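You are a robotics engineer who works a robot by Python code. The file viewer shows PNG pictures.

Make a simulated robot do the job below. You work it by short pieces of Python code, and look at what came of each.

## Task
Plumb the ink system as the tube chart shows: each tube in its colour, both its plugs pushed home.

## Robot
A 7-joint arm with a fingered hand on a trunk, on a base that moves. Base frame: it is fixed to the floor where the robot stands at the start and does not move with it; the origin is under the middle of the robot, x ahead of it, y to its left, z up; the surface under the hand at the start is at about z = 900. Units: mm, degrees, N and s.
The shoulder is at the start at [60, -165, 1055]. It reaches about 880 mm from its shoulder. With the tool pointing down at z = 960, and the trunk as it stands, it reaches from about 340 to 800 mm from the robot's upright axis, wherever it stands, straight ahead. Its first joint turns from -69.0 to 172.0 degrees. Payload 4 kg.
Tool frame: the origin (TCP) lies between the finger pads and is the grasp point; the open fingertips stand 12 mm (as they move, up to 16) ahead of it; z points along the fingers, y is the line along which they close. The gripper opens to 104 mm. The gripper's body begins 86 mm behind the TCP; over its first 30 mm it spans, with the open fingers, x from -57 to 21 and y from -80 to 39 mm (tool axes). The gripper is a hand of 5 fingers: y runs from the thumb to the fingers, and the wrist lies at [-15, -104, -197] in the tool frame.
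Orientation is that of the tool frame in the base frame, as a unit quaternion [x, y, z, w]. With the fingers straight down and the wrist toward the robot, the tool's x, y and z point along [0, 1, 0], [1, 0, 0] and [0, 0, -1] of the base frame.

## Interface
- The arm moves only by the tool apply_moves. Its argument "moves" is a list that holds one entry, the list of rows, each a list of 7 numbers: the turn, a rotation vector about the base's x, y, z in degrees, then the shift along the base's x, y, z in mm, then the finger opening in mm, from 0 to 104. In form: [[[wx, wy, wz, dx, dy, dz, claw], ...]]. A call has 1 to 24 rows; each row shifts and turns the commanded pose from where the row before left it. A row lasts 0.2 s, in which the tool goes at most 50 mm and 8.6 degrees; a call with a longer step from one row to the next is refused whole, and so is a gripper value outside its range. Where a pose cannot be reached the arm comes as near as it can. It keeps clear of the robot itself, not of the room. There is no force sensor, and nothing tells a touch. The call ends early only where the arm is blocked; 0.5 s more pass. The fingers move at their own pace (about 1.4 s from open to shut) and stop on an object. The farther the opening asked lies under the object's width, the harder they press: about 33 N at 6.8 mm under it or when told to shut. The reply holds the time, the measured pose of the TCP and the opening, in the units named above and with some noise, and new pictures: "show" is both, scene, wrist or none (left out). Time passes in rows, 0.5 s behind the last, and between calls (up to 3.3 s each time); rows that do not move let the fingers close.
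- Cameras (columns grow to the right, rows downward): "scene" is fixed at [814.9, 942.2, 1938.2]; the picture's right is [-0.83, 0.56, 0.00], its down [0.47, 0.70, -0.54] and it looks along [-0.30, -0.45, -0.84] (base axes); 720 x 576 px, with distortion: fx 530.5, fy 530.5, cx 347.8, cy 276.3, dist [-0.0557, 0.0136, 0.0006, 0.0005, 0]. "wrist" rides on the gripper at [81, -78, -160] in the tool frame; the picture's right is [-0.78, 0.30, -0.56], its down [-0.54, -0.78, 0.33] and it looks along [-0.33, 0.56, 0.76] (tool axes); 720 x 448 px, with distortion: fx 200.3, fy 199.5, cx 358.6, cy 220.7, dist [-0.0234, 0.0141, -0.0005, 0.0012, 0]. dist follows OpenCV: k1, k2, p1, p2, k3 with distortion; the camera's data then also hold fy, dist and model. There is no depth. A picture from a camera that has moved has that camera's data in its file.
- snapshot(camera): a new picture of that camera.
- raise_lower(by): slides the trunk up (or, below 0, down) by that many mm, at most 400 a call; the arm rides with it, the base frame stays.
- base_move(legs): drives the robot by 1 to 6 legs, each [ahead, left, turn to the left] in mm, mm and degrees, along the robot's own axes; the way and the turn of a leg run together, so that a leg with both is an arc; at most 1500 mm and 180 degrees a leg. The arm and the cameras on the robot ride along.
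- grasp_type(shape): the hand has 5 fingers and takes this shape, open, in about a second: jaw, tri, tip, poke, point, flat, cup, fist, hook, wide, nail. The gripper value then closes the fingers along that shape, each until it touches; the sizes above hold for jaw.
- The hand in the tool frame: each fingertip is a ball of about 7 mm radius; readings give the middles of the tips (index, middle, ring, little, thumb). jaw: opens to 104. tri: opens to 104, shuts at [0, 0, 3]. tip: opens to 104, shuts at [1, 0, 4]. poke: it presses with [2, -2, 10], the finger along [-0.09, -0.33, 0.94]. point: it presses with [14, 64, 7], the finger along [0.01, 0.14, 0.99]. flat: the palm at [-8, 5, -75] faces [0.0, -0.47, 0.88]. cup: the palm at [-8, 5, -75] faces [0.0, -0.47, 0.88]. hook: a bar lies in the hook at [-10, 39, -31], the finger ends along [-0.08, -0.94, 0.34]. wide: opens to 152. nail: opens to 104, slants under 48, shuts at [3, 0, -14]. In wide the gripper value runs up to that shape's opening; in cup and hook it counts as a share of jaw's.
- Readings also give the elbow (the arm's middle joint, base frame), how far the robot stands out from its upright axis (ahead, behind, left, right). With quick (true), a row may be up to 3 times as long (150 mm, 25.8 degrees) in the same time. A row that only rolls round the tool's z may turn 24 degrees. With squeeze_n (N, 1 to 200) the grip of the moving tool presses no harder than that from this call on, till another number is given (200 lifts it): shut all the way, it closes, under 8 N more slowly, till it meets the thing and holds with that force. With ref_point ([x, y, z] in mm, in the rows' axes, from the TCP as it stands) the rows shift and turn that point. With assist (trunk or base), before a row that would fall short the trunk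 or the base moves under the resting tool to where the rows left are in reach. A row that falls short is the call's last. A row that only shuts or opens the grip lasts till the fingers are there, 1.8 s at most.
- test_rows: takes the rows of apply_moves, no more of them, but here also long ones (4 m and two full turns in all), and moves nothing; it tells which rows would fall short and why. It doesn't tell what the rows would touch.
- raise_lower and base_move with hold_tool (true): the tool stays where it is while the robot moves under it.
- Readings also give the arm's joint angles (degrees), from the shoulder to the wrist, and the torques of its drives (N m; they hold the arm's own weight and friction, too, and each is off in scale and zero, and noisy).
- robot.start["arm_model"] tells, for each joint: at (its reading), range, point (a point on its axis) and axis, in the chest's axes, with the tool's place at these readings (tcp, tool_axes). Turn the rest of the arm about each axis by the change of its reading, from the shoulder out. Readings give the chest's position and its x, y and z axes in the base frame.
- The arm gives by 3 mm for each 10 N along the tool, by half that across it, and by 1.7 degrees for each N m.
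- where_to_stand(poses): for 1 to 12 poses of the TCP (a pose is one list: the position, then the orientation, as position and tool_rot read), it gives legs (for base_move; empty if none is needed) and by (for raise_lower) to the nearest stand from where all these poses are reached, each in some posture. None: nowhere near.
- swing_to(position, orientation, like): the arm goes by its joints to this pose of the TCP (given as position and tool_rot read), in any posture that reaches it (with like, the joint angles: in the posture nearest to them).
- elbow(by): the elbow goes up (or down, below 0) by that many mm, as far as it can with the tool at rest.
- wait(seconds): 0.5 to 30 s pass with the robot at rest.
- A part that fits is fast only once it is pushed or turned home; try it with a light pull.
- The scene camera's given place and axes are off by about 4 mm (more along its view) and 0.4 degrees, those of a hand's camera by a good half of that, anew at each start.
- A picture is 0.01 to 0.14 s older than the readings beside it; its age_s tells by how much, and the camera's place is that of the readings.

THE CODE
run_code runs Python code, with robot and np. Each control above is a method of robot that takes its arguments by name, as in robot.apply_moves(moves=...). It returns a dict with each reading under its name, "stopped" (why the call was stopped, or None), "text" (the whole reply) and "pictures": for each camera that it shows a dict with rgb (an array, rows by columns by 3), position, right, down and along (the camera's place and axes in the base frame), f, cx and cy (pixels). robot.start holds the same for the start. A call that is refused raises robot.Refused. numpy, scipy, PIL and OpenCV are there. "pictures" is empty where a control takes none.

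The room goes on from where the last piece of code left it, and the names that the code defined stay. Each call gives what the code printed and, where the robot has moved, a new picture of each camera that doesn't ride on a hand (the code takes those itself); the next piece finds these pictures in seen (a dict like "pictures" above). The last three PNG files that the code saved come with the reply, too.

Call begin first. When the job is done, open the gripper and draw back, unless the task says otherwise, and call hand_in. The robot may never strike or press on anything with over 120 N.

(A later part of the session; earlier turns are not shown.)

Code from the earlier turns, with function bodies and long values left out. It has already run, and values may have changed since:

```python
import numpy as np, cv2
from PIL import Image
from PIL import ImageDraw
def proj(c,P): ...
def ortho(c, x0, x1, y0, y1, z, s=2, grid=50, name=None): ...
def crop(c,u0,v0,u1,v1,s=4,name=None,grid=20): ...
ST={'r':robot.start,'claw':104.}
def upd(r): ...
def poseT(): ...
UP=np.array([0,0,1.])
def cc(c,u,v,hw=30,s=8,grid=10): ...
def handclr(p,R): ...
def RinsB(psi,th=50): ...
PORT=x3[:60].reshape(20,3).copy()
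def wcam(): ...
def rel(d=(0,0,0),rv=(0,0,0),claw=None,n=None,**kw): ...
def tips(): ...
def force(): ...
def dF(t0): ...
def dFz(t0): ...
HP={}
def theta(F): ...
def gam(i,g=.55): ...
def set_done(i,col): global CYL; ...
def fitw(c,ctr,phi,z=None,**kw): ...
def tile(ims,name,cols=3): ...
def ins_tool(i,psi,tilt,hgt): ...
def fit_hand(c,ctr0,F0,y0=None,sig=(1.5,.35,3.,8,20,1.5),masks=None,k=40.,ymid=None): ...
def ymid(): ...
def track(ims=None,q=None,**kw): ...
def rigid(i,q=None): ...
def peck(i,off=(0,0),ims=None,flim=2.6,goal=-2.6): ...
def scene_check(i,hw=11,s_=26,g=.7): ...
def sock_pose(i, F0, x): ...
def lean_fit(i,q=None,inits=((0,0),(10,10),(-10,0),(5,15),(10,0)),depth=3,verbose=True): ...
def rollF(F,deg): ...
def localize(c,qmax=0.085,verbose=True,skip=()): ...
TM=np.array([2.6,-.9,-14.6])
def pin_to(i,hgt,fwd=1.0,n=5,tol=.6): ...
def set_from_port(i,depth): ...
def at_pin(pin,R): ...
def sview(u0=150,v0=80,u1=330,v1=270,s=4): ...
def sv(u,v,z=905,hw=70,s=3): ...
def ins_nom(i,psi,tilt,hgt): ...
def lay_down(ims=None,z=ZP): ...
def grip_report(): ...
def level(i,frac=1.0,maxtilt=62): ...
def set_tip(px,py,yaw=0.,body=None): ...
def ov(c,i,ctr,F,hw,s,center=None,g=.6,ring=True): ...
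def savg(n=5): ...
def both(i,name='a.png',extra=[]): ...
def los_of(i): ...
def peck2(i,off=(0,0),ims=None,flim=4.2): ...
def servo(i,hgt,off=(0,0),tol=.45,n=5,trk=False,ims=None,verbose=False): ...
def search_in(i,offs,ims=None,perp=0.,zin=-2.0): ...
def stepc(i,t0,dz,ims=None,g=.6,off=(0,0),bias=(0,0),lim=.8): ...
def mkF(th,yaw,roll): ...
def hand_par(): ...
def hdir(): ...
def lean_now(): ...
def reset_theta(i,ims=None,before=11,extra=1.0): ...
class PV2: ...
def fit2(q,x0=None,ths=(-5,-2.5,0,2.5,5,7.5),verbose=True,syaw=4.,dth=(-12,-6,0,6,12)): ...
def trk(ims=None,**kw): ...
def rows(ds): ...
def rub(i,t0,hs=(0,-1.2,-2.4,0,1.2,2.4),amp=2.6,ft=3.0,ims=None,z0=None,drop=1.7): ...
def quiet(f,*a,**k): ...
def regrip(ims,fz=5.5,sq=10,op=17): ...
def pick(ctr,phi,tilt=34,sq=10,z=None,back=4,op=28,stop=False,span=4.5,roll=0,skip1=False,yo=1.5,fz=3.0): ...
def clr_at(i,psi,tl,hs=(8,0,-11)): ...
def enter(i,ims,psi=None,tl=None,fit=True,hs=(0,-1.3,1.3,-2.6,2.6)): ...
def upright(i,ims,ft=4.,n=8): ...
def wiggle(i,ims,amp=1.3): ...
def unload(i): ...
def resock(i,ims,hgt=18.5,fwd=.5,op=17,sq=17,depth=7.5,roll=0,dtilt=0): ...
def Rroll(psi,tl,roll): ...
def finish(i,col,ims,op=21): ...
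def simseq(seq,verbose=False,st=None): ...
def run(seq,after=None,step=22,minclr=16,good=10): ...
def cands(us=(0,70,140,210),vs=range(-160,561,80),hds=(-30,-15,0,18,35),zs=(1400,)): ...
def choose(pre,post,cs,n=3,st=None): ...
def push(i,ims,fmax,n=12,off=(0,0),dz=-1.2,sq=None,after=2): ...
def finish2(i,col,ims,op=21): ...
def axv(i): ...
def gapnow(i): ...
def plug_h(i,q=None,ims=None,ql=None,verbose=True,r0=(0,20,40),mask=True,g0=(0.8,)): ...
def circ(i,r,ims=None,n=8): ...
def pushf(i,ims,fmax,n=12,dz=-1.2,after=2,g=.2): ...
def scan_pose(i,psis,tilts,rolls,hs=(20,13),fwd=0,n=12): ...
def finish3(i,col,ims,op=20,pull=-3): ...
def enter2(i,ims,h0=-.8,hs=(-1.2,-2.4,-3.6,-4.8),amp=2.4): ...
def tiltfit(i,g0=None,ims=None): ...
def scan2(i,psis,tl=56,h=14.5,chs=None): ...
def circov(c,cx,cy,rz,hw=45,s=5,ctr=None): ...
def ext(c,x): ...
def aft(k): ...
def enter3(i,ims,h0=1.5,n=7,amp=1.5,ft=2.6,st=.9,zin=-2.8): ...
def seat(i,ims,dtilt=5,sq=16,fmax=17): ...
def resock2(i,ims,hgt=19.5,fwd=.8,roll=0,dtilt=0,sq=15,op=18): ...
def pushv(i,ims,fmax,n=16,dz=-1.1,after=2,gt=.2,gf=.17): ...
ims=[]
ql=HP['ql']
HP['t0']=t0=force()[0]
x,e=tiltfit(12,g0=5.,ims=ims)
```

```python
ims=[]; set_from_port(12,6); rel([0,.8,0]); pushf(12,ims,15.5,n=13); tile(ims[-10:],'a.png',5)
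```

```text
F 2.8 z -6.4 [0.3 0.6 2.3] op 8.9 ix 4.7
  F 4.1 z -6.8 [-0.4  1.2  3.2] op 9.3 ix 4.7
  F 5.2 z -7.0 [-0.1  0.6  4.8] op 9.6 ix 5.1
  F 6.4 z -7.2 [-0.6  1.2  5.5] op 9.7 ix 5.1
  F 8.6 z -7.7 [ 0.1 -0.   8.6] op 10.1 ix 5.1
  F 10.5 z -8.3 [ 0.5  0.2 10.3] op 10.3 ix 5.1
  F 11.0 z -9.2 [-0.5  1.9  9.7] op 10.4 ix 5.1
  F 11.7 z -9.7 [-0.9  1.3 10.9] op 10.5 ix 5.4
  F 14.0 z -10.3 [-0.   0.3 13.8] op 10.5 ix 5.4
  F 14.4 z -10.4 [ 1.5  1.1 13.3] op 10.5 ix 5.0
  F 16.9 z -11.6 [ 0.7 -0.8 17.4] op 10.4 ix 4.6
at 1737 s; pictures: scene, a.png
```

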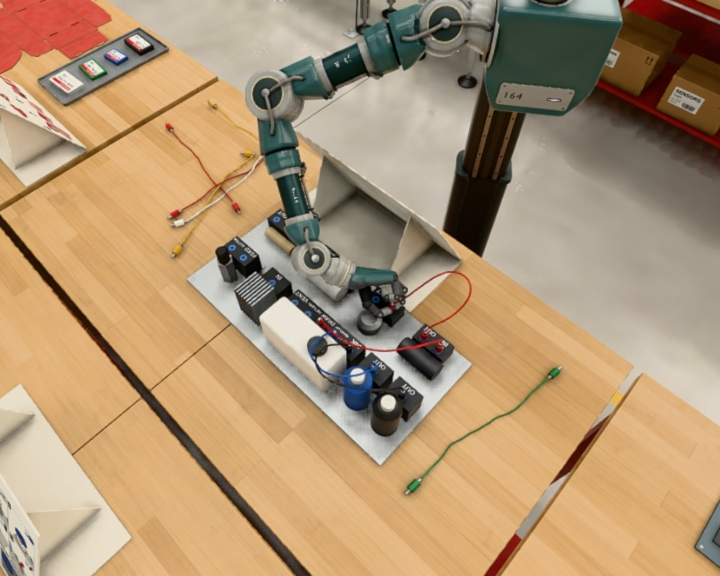

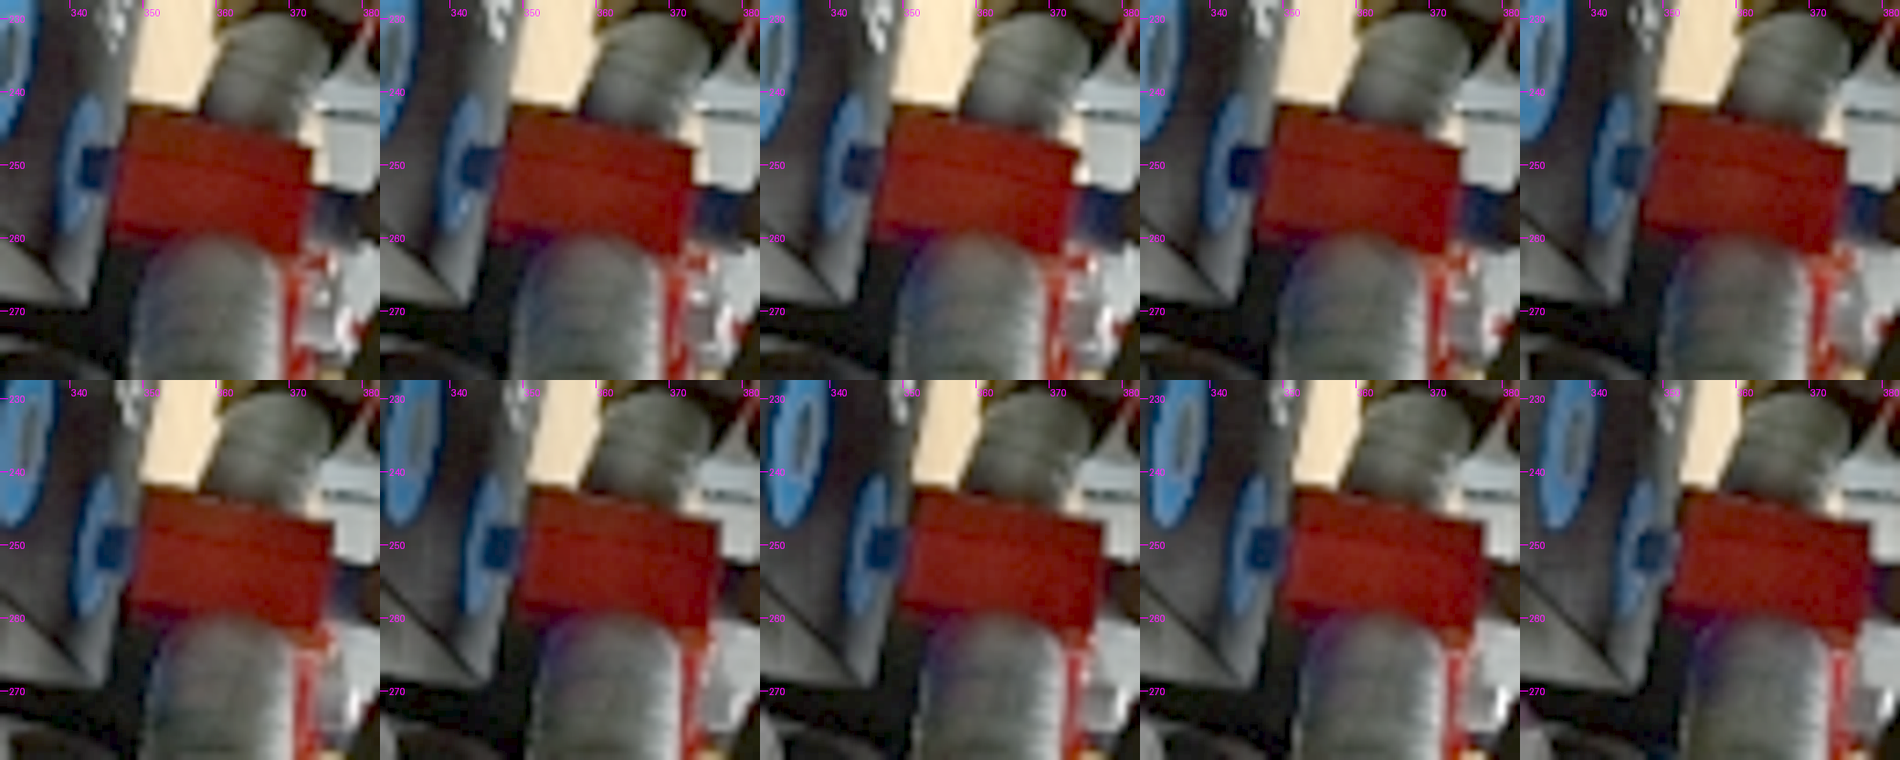

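```python
ims=[]; y=np.cross(UP,hdir())
for k in range(7):
    rel(-y*.8); d=rigid(12); f=dFz(t0); F=dF(t0); print('F %.1f z %.1f Fy %.1f Fh %.1f'%(f,d[2],F@y,F@hdir()),tips()); ims.append(gam(cc(HP['ql'],357,254,26,8),.55))
    if f<12: break
tile(ims,'a.png',4)
```

```text
F 17.7 z -11.8 Fy 0.4 Fh 1.4 (10.2, [4.6, 12.0, -15.4], [0.6, -12.1, -17.8])
F 17.5 z -11.9 Fy 0.9 Fh 0.4 (10.2, [4.6, 12.0, -15.4], [0.6, -12.1, -17.8])
F 16.7 z -11.7 Fy 1.8 Fh 1.1 (10.2, [4.6, 12.0, -15.4], [0.6, -12.1, -17.8])
F 17.3 z -12.1 Fy 3.3 Fh -0.0 (10.2, [4.6, 12.0, -15.4], [0.4, -11.0, -18.5])
F 16.6 z -12.1 Fy 4.6 Fh 0.6 (10.4, [4.6, 12.0, -15.4], [0.4, -11.0, -18.5])
F 17.6 z -12.0 Fy 5.1 Fh 1.3 (10.4, [4.6, 12.0, -15.4], [0.4, -11.0, -18.5])
F 17.1 z -12.1 Fy 5.6 Fh 0.3 (10.5, [4.6, 12.0, -15.4], [0.4, -11.0, -18.5])
at 1740 s; pictures: scene, a.png
```

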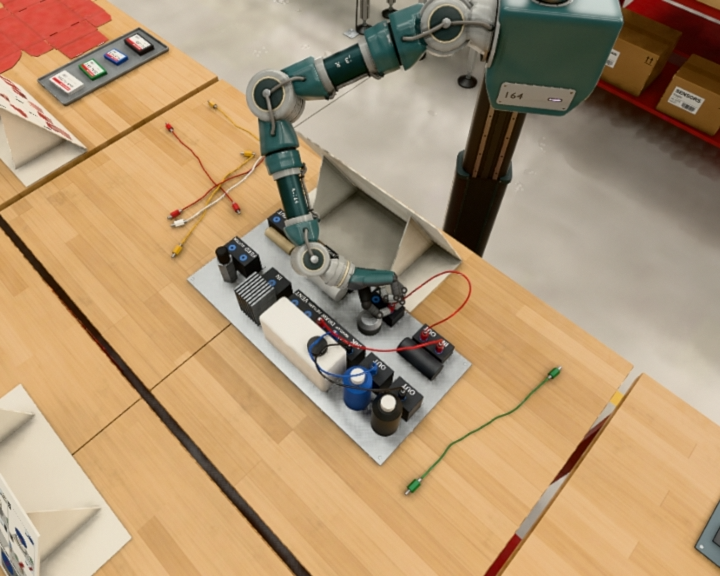

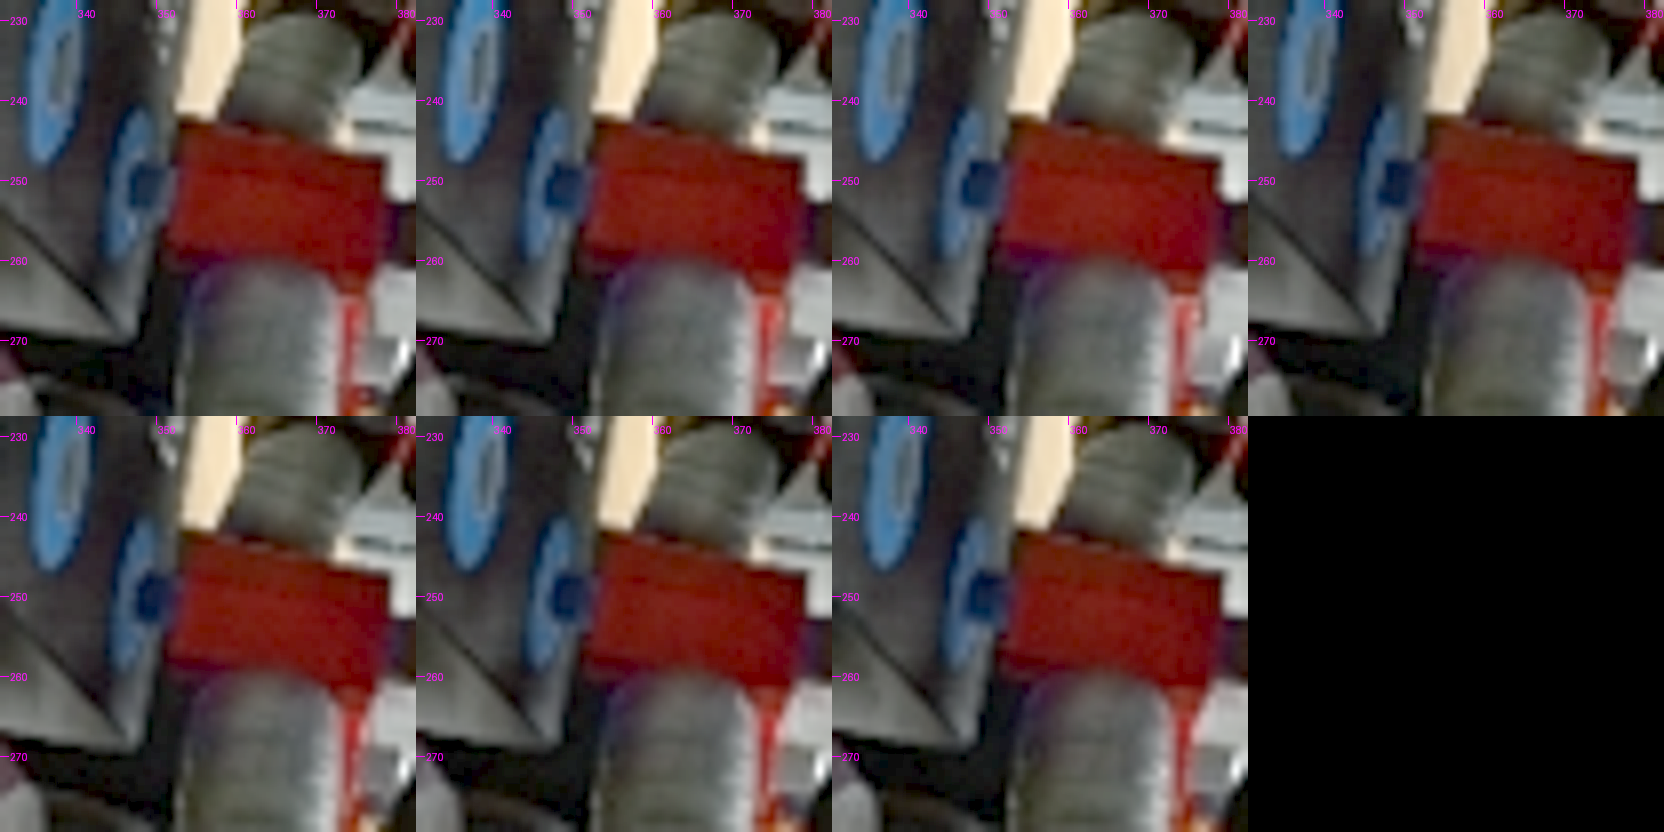

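```python
ims=[]; ql=HP['ql']; a=proj(ql,np.array([PORT[12]+4*UP,PORT[12]+26*UP])); print('vertical in image',np.degrees(np.arctan2(*(a[1]-a[0])[::-1])).round(1))
rel(y*5.6,n=4)
for k in range(7):
    rel(y*.8); d=rigid(12); f=dFz(t0); F=dF(t0); print('F %.1f z %.1f Fy %.1f Fh %.1f'%(f,d[2],F@y,F@hdir()),tips()); ims.append(gam(cc(HP['ql'],357,254,26,8),.55))
    if f<12: break
tile(ims,'a.png',4)
```

```text
vertical in image 8.4
F 16.9 z -12.2 Fy -2.4 Fh -0.4 (9.9, [4.6, 12.0, -15.4], [0.4, -11.0, -18.5])
F 16.6 z -12.5 Fy -2.7 Fh 0.3 (9.8, [4.6, 12.0, -15.4], [0.4, -11.0, -18.5])
F 17.3 z -12.5 Fy -5.3 Fh 0.9 (10.0, [5.1, 10.9, -13.4], [0.4, -11.0, -18.5])
F 16.3 z -12.6 Fy -5.5 Fh 1.1 (10.0, [5.1, 10.9, -13.4], [0.3, -12.1, -17.6])
F 14.8 z -12.6 Fy -6.9 Fh 0.6 (9.9, [5.0, 9.9, -14.5], [0.3, -12.1, -17.6])
F 15.2 z -12.7 Fy -8.5 Fh -0.6 (9.9, [5.0, 9.9, -14.5], [0.3, -12.1, -17.6])
F 15.2 z -12.9 Fy -8.6 Fh -1.0 (9.9, [5.0, 9.9, -14.5], [0.3, -12.1, -17.6])
at 1744 s; pictures: scene, a.png
```

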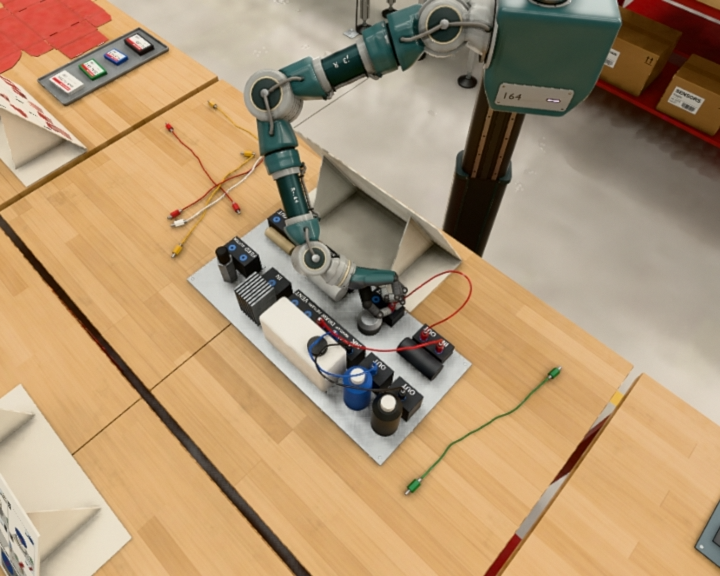

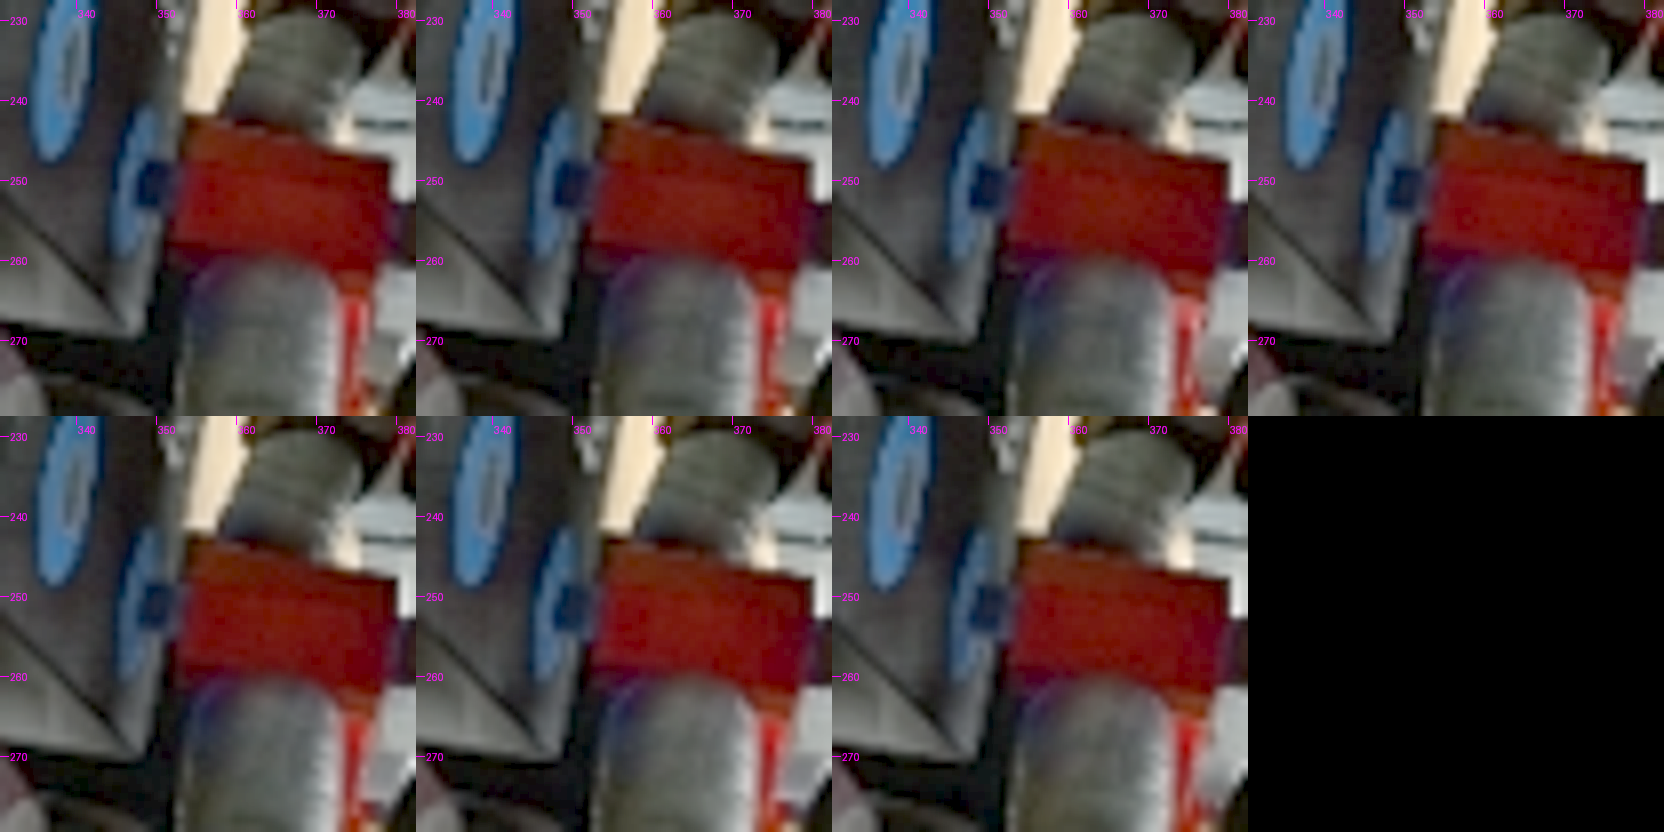

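```python
ims=[]; h=hdir(); rel(-y*6.5,n=4); print(dF(t0)@y,dFz(t0))
def sweep(i,dirn,n,st=.9,fstop=11.5):
    for k in range(n):
        rel(dirn*st); d=rigid(i); f=dFz(t0); F=dF(t0); print('F %.1f z %.1f Fy %.1f Fh %.1f'%(f,d[2],F@y,F@hdir()),tips()); ims.append(gam(cc(HP['ql'],357,254,26,8),.55))
        if f<fstop: return True
    return False
ok=sweep(12,h,6)
if not ok: rel(-h*5.4,n=4); ok=sweep(12,-h,5)
tile(ims,'a.png',4)
```

```text
-0.6771899121848257 12.016711343248119
F 13.8 z -12.7 Fy -0.1 Fh -1.1 (9.8, [5.0, 9.9, -14.5], [0.3, -12.1, -17.6])
F 13.7 z -12.8 Fy -0.7 Fh -2.6 (9.8, [5.0, 9.9, -14.5], [0.3, -12.1, -17.6])
F 12.3 z -12.8 Fy -0.3 Fh -3.4 (9.8, [5.0, 9.9, -14.5], [0.3, -12.1, -17.6])
F 10.9 z -13.0 Fy -1.6 Fh -6.1 (9.9, [5.0, 9.9, -14.5], [0.3, -12.1, -17.6])
at 1746 s; pictures: scene, a.png
```

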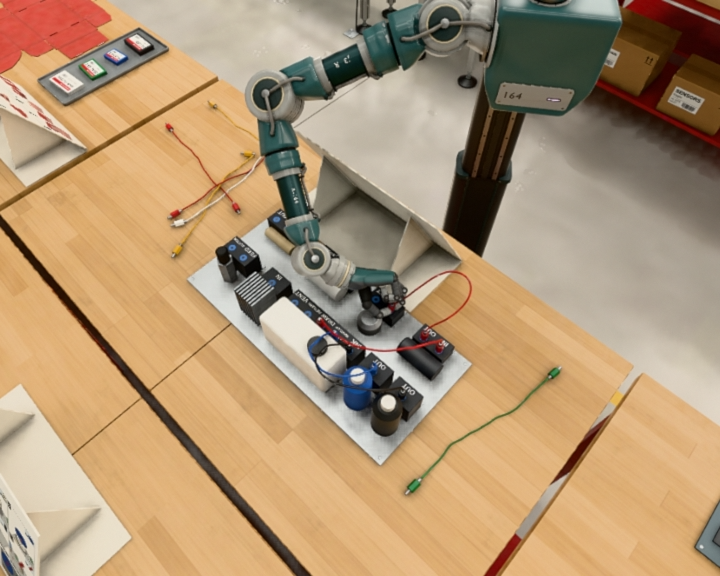

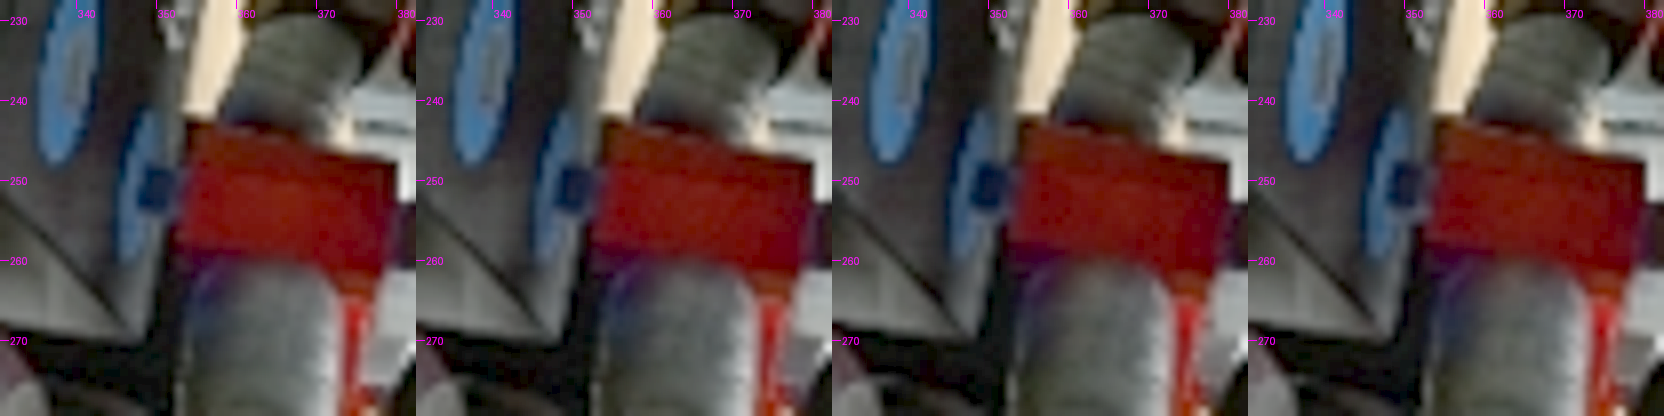

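```python
ims=[]; rel(-h*3.6,n=3); unload(12); rel(claw=20,n=2); rel([0,0,6]); rigid(12); x,e=tiltfit(12,g0=4.5,ims=ims); print(x.round(1)); ims.append(gam(cc(HP['ql'],350,254,26,8),.55))
rel([0,0,8],claw=34); rel(-h*10+[0,0,18])
seq=[at_pin([535,405,1030],RinsB(78,35)),at_pin([540,410,1070],RinsB(78,15))]; print(simseq(seq,verbose=True)[0]); ok=run(seq)
r=upd(robot.grasp_type(shape='poke')); print(np.array(ST['r']['fingertips']),ST['r']['opening']); q=wcam(); Image.fromarray(q['rgb']).resize((1440,896)).save('w.png'); tile(ims,'a.png',4)
```

```text
[ 5.4 -3.5  1.3 -5.4  0.5]
   [ 535.  405. 1030.] q[ 52.  75. -81. 103. -50.  56.  35.] clr 49 fing 57 marg 41 j6 52 err 0.1 score 23.1
   [ 540.  410. 1070.] q[ 64.  69. -83. 103. -62.  72.  64.] clr 62 fing 92 marg 41 j6 61 err 0.0 score 23.3
23.5517229009866
t 1757.0 tcp [ 540.58  414.35 1056.7 ] q [ 64.  69. -83. 104. -62.  72.  65.] elb [ 511.   76. 1340.] open 33.8 clr [ 64. 114.] chest [  93.  360. 1398.]
[[  2.    4.5   3.9]
 [ -8.8  -4.1 -40.8]
 [-24.8  -7.3 -51.1]
 [-38.8  -9.4 -55.5]
 [ 10.3   1.5 -39. ]] 0.0
at 1759 s; pictures: scene, w.png, a.png
```

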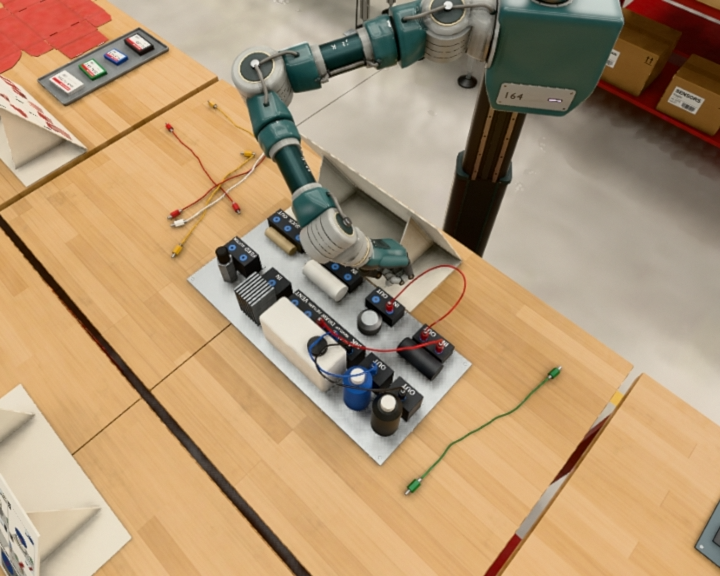

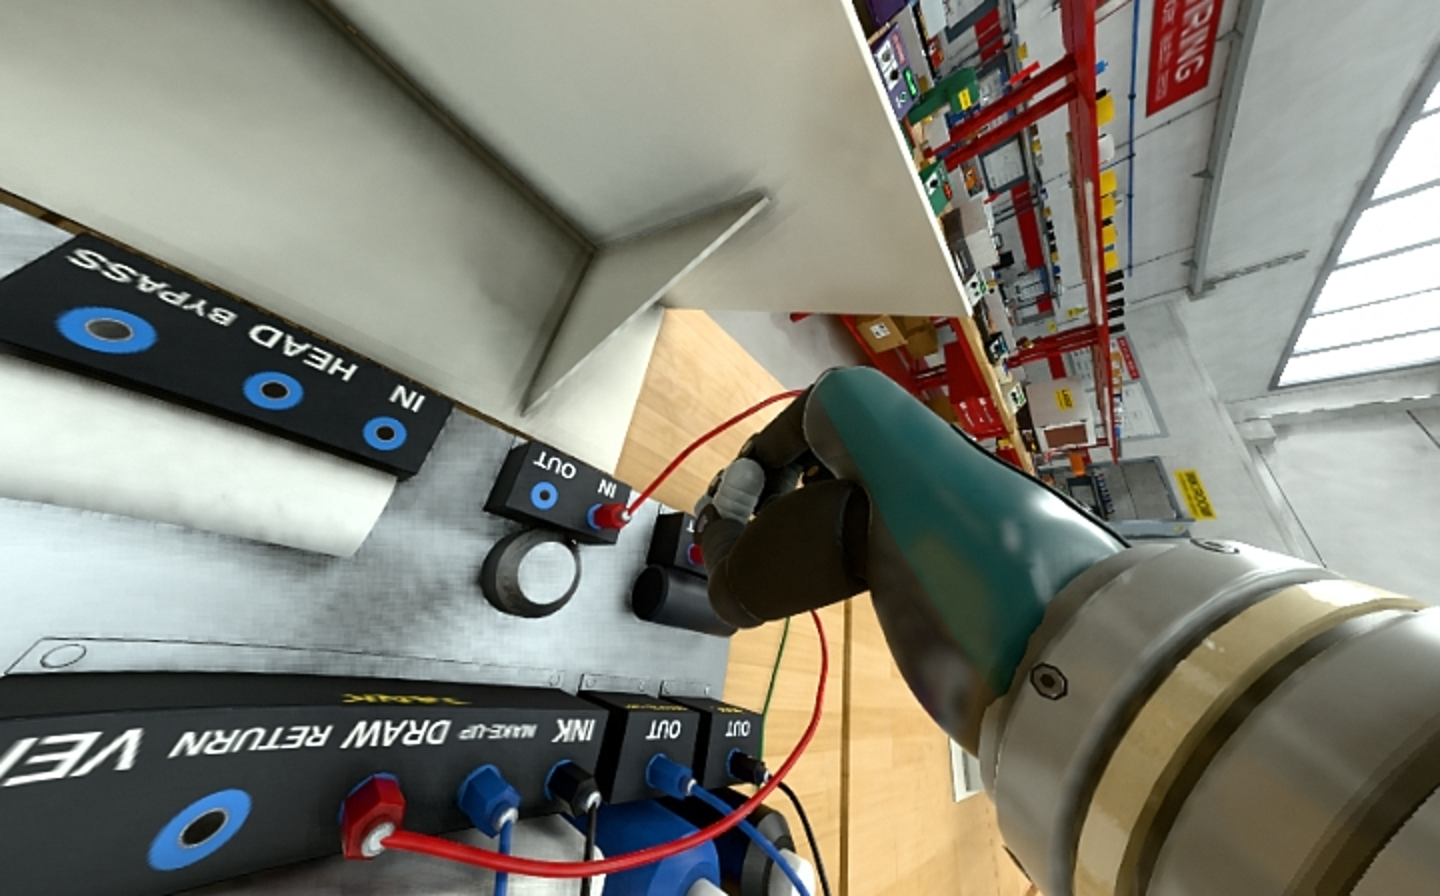

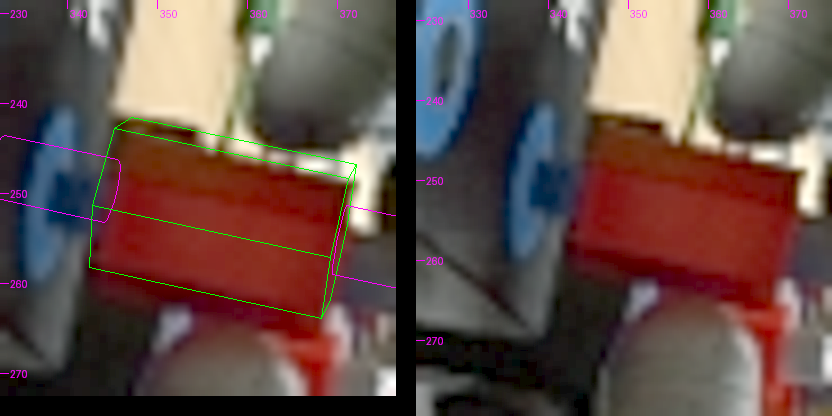

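```python
ST['claw']=0
upd(robot.wait(seconds=1)); print(np.array(ST['r']['fingertips']))
q=wcam(); rigid(12,q); ql=HP['ql']; p,R=HP['p'],HP['R']; s=savg()
def marks(c,pts,ctr,hw,sc,g=.7):
    uv=proj(c,ctr); u0=int(uv[0]-hw); v0=int(uv[1]-hw); im=gam(crop(c,u0,v0,u0+2*hw,v0+2*hw,sc,grid=5),g); d=ImageDraw.Draw(im)
    for P,r,col in pts:
        u=(proj(c,P)-[u0,v0]+.5)*sc; e=np.cross(P-c['position'],UP); e/=np.linalg.norm(e); rr=np.linalg.norm(proj(c,P+r*e)-proj(c,P))*sc; d.ellipse([u[0]-rr,u[1]-rr,u[0]+rr,u[1]+rr],outline=col)
    return im
ft=np.array(ST['r']['fingertips'][0]); top=PORT[12]+34.4*UP
tile([marks(ql,[(top,3.2,(0,255,0)),(PORT[12],8.1,(255,255,0))],top-10*UP,16,14),marks(s,[(top,3.2,(0,255,0)),(PORT[12],8.1,(255,255,0))],top-10*UP,12,18),marks(ql,[(p+R@ft,7,(0,255,0)),(p+R@[2,-2,10],1,(255,0,0))],p+R@ft,20,11),marks(s,[(p+R@ft,7,(0,255,0)),(p+R@[2,-2,10],1,(255,0,0))],p+R@ft,14,16)],'a.png',4)
```

```text
[[  1.9   1.3   3.9]
 [ -9.2  -4.  -47.2]
 [-25.8  -7.3 -55.1]
 [-37.7  -8.2 -62.3]
 [  7.1  -3.5 -41.3]]
at 1760 s; pictures: scene, a.png
```

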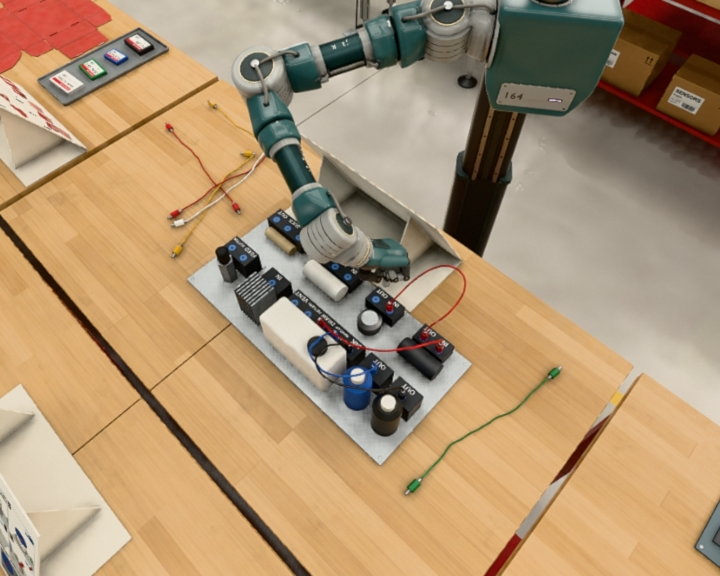

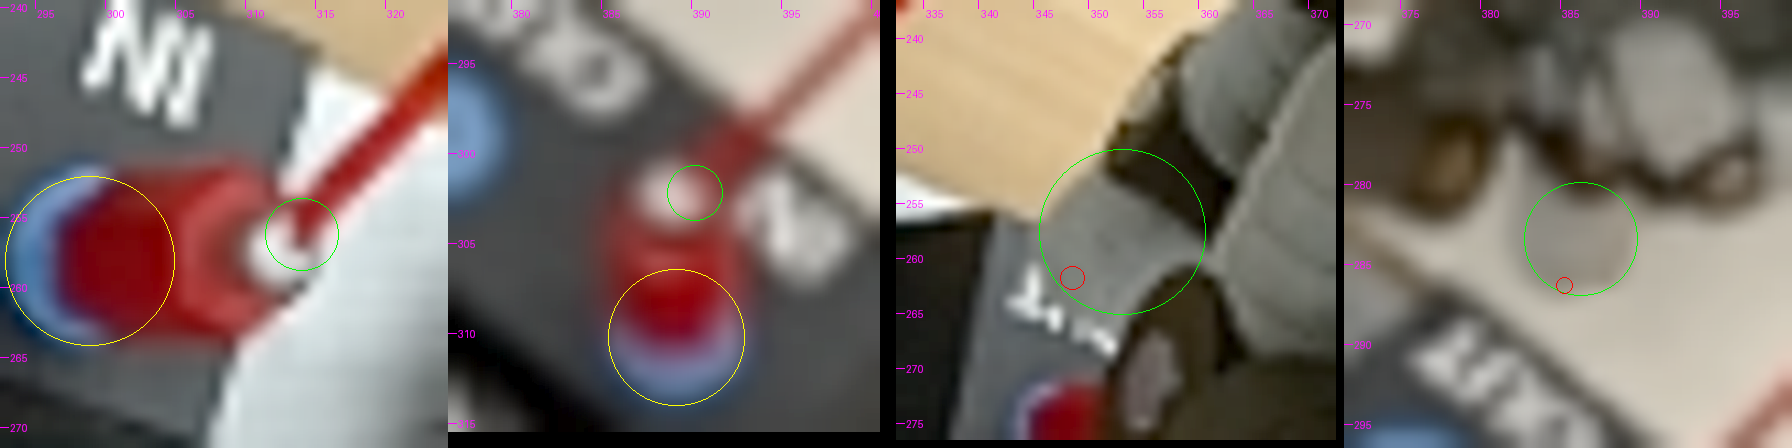

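```python
def ftip():
    return HP['p']+HP['R']@np.array(ST['r']['fingertips'][0])
def tip_to(i,P,n=4,tol=.6):
    for k in range(n):
        rigid(i); e=P-ftip()
        if np.linalg.norm(e[:2])<tol and abs(e[2])<1.2: break
        if k<n-1: rel(e*.85)
    return e
Rk=Rroll(78,8,10); ft=np.array([1.9,1.3,3.9]); P0=PORT[12]+[1.0,-1.3,34.4+7+10]
seq=[(P0+[0,0,30]-Rk@ft,Rk),(P0-Rk@ft,Rk)]; print(simseq(seq,verbose=True)[0]); ok=run(seq)
print(tip_to(12,P0-5*UP)); HP['t0']=t0=force()[0]; ims=[]
for k in range(10):
    rel([0,0,-1.2]); rigid(12); f=dFz(t0); print((ftip()-PORT[12]).round(1),round(f,1),dF(t0).round(1))
    if f>2.5: break
ims.append(gam(cc(HP['ql'],340,258,28,8),.6)); ims.append(sv(*PORT[12][:2],PORT[12][2]+25,16,14)); tile(ims,'a.png',4)
```

```text
[ 534.  416. 1040.] q[ 61.  61. -85.  90. -56.  80.  62.] clr 77 fing 87 marg 35 j6 80 err 0.0 score 23.4
   [ 534.  416. 1010.] q[ 59.  59. -86.  87. -57.  78.  59.] clr 71 fing 57 marg 37 j6 78 err 0.0 score 23.4
23.84893957410043
t 1762.3 tcp [532.77 419.84 996.  ] q [ 58.  60. -85.  89. -57.  77.  61.] elb [ 525.  120. 1302.] open 0.0 clr [71. 58.] chest [  93.  361. 1398.]
[ 0.16 -0.5   0.45]
[ 1.1 -1.1 45.4] 0.6 [-0.2 -0.6  1.1]
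[ 1.3 -1.3 44. ] 0.9 [-0.8 -0.4  1.3]
[ 0.9 -1.6 42.8] 2.0 [-0.2 -0.2  2.1]
[ 0.3  0.4 42.2] 2.7 [ 0.4 -0.6  3.2]
at 1768 s; pictures: scene, a.png
```

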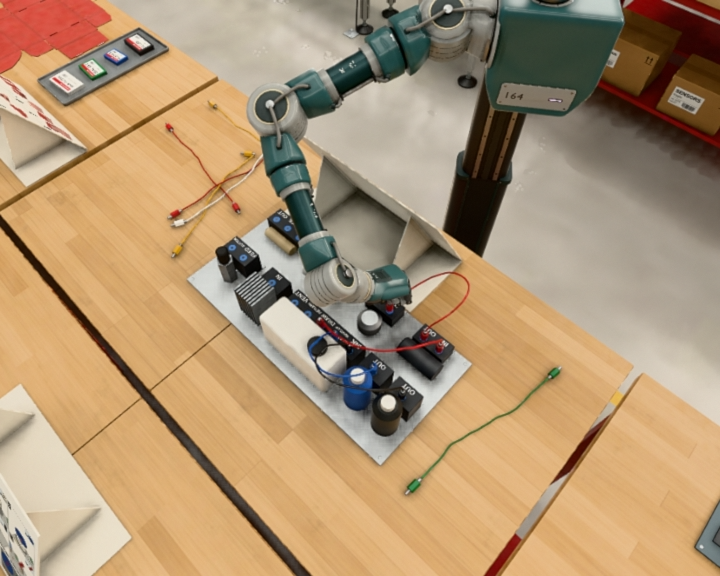

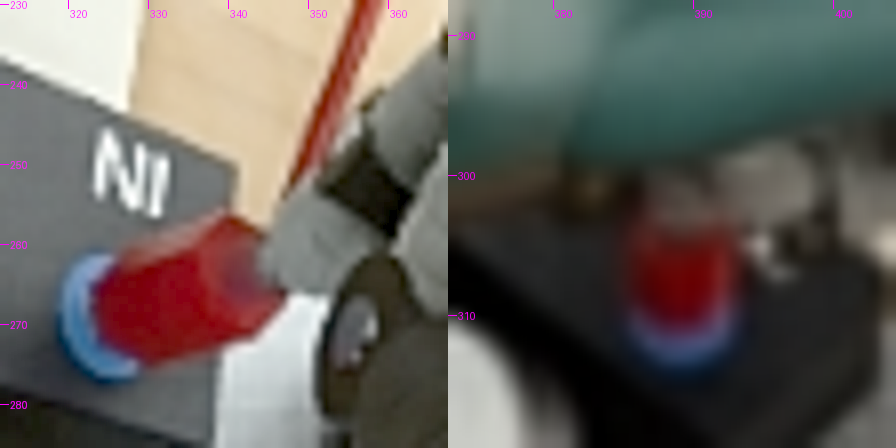

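```python
ims=[]; rel([-.6,.6,0])
def press(i,ims,fmax=20,n=18,dz=-.9,zhome=37.6):
    t0=HP['t0']; F=dF(t0); left=None
    for k in range(n):
        m=np.clip(F[:2]*.15,-.5,.5); rel([m[0],m[1],dz]); rigid(i); f=dFz(t0); F=dF(t0); e=ftip()-PORT[i]; print('  ',e.round(1),'F %.1f'%f,F.round(1),ST['r']['fingertips'][0]); ims.append(gam(cc(HP['ql'],338,262,26,7),.6))
        if f>fmax or (e[2]<zhome and f>14): break
    return e
press(12,ims); tile(ims[-10:],'a.png',5)
```

```text
[-2.2  1.5 41.7] F 4.1 [ 0.4 -0.8  4.7] [1.9, 2.3, 4.0]
   [ 0.9  0.2 41.4] F 5.6 [-0.5 -0.3  5.9] [2.4, -1.0, 3.0]
   [ 0.4  0.8 41.9] F 6.0 [-0.8 -0.1  6.2] [1.9, -0.1, 2.8]
   [ 0.5  1.1 41.5] F 7.6 [-0.7 -0.5  8.1] [1.9, -0.1, 2.8]
   [ 0.6  1.  41.4] F 8.5 [-1.   0.1  8.5] [1.9, -0.1, 2.8]
   [ 0.1  0.9 40.6] F 9.8 [-0.4  0.1  9.7] [1.9, -0.1, 2.8]
   [ 0.3  1.4 40.3] F 11.5 [-0.7 -0.3 11.8] [1.9, -0.1, 2.8]
   [-0.4  1.2 39.7] F 12.2 [-1.   0.4 11.9] [1.9, -0.1, 2.8]
   [ 0.1  0.  38.5] F 10.0 [-1.6  0.  10.2] [2.9, -1.2, 1.7]
   [ 1.3 -0.8 38.3] F 11.6 [-4.5  0.8 11.4] [3.4, -4.1, 0.8]
   [ 1.3 -0.7 38.2] F 11.8 [-4.   0.2 12.1] [3.4, -4.1, 0.8]
   [ 1.5 -0.4 37.8] F 13.1 [-4.3  1.2 12.5] [3.3, -5.4, 0.7]
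   [ 0.6 -2.8 37.9] F 15.2 [-5.7  1.9 14.2] [5.2, -6.7, -0.6]
   [ 3.6 -2.4 36.5] F 14.7 [-1.8  1.1 14. ] [4.4, -7.5, 0.6]
at 1779 s; pictures: scene, a.png
```

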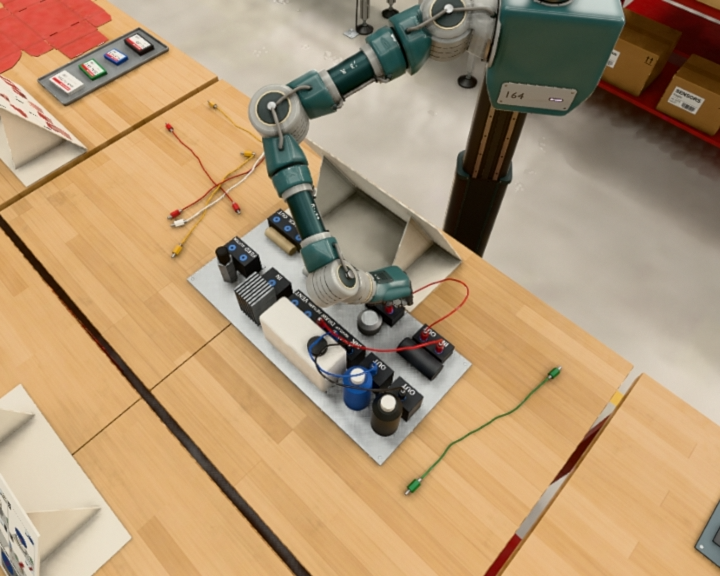

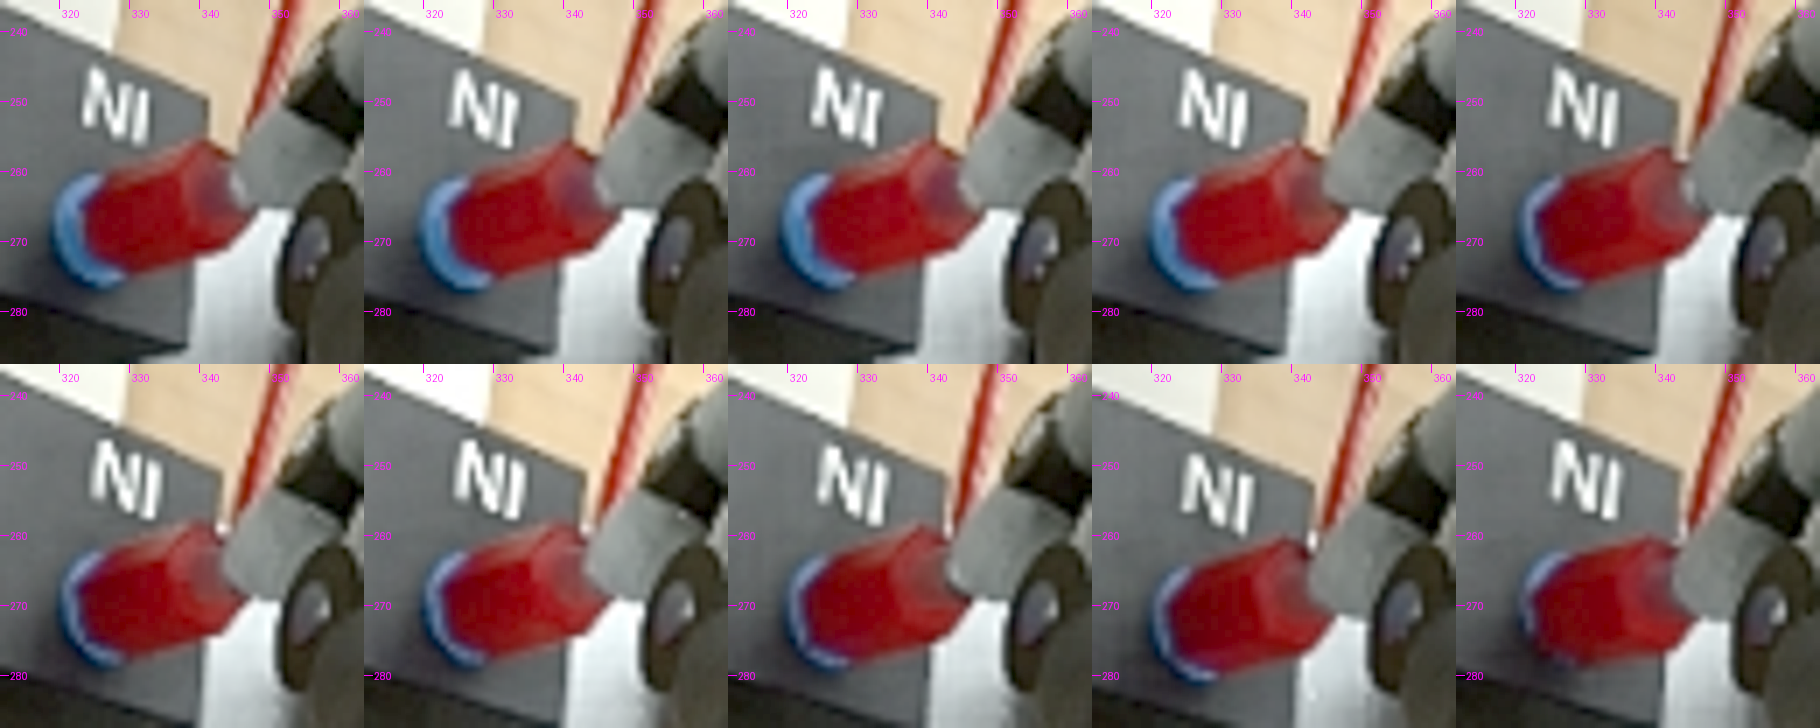

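```python
ims=[]; rel([0,0,8],n=3); rel([0,0,10]); set_done(12,'red'); print(ST['r']['fingertips'][0]); q=wcam(); plug_h(12,q,ims=ims,mask=False); plug_h(11,q,ims=ims,mask=False); tile(ims,'a.png',4)
```

```text
[3.5, -2.5, 2.8]
gap 87 [-0.5, 28.3, 0.5, 0.4]
gap 2 [-4.1, 21.7, 0.0, -0.0]
at 1781 s; pictures: scene, a.png
```

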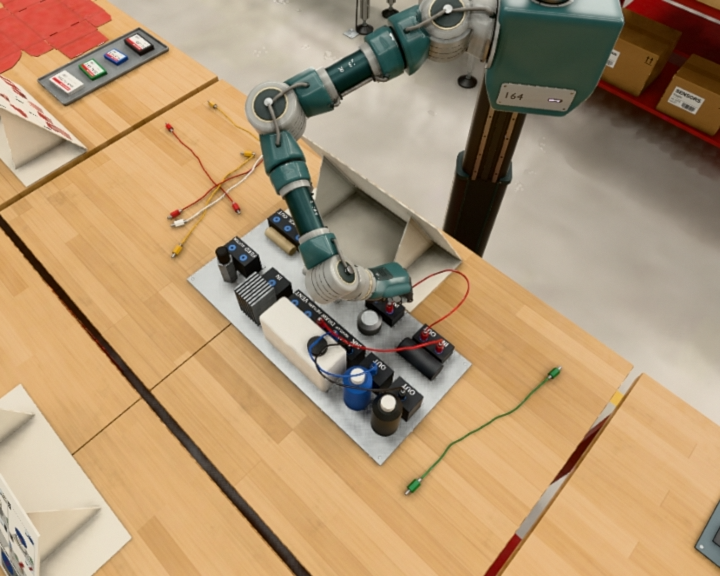

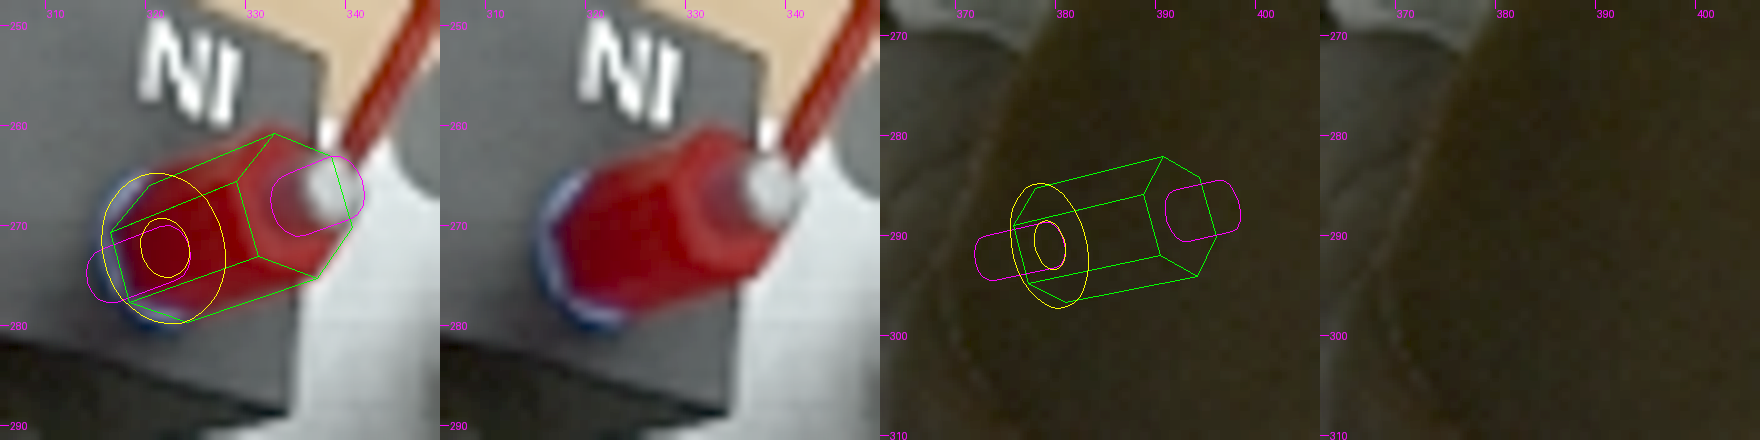

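```python
R0=poseT()[1]; seq=[at_pin([560,395,1090],RinsB(70,10)),at_pin([590,330,1200],RinsB(50,10))]; print(simseq(seq)[0]); ok=run(seq)
upd(robot.grasp_type(shape='nail')); ST['claw']=40; rel(claw=40,n=2); print(tips())
s=savg(); ortho(s,250,830,-520,30,903,1.8,50,'a.png')
```

```text
23.861748509697687
t 1786.0 tcp [ 592.97  332.61 1187.4 ] q [ 71.  86. -72. 107. -55.  79.  88.] elb [ 457.    5. 1391.] open 0.0 clr [112. 207.] chest [  91.  359. 1398.]
(40.6, [0.8, 27.4, -14.5], [1.3, -27.5, -13.7])
at 1789 s; pictures: scene, a.png
```

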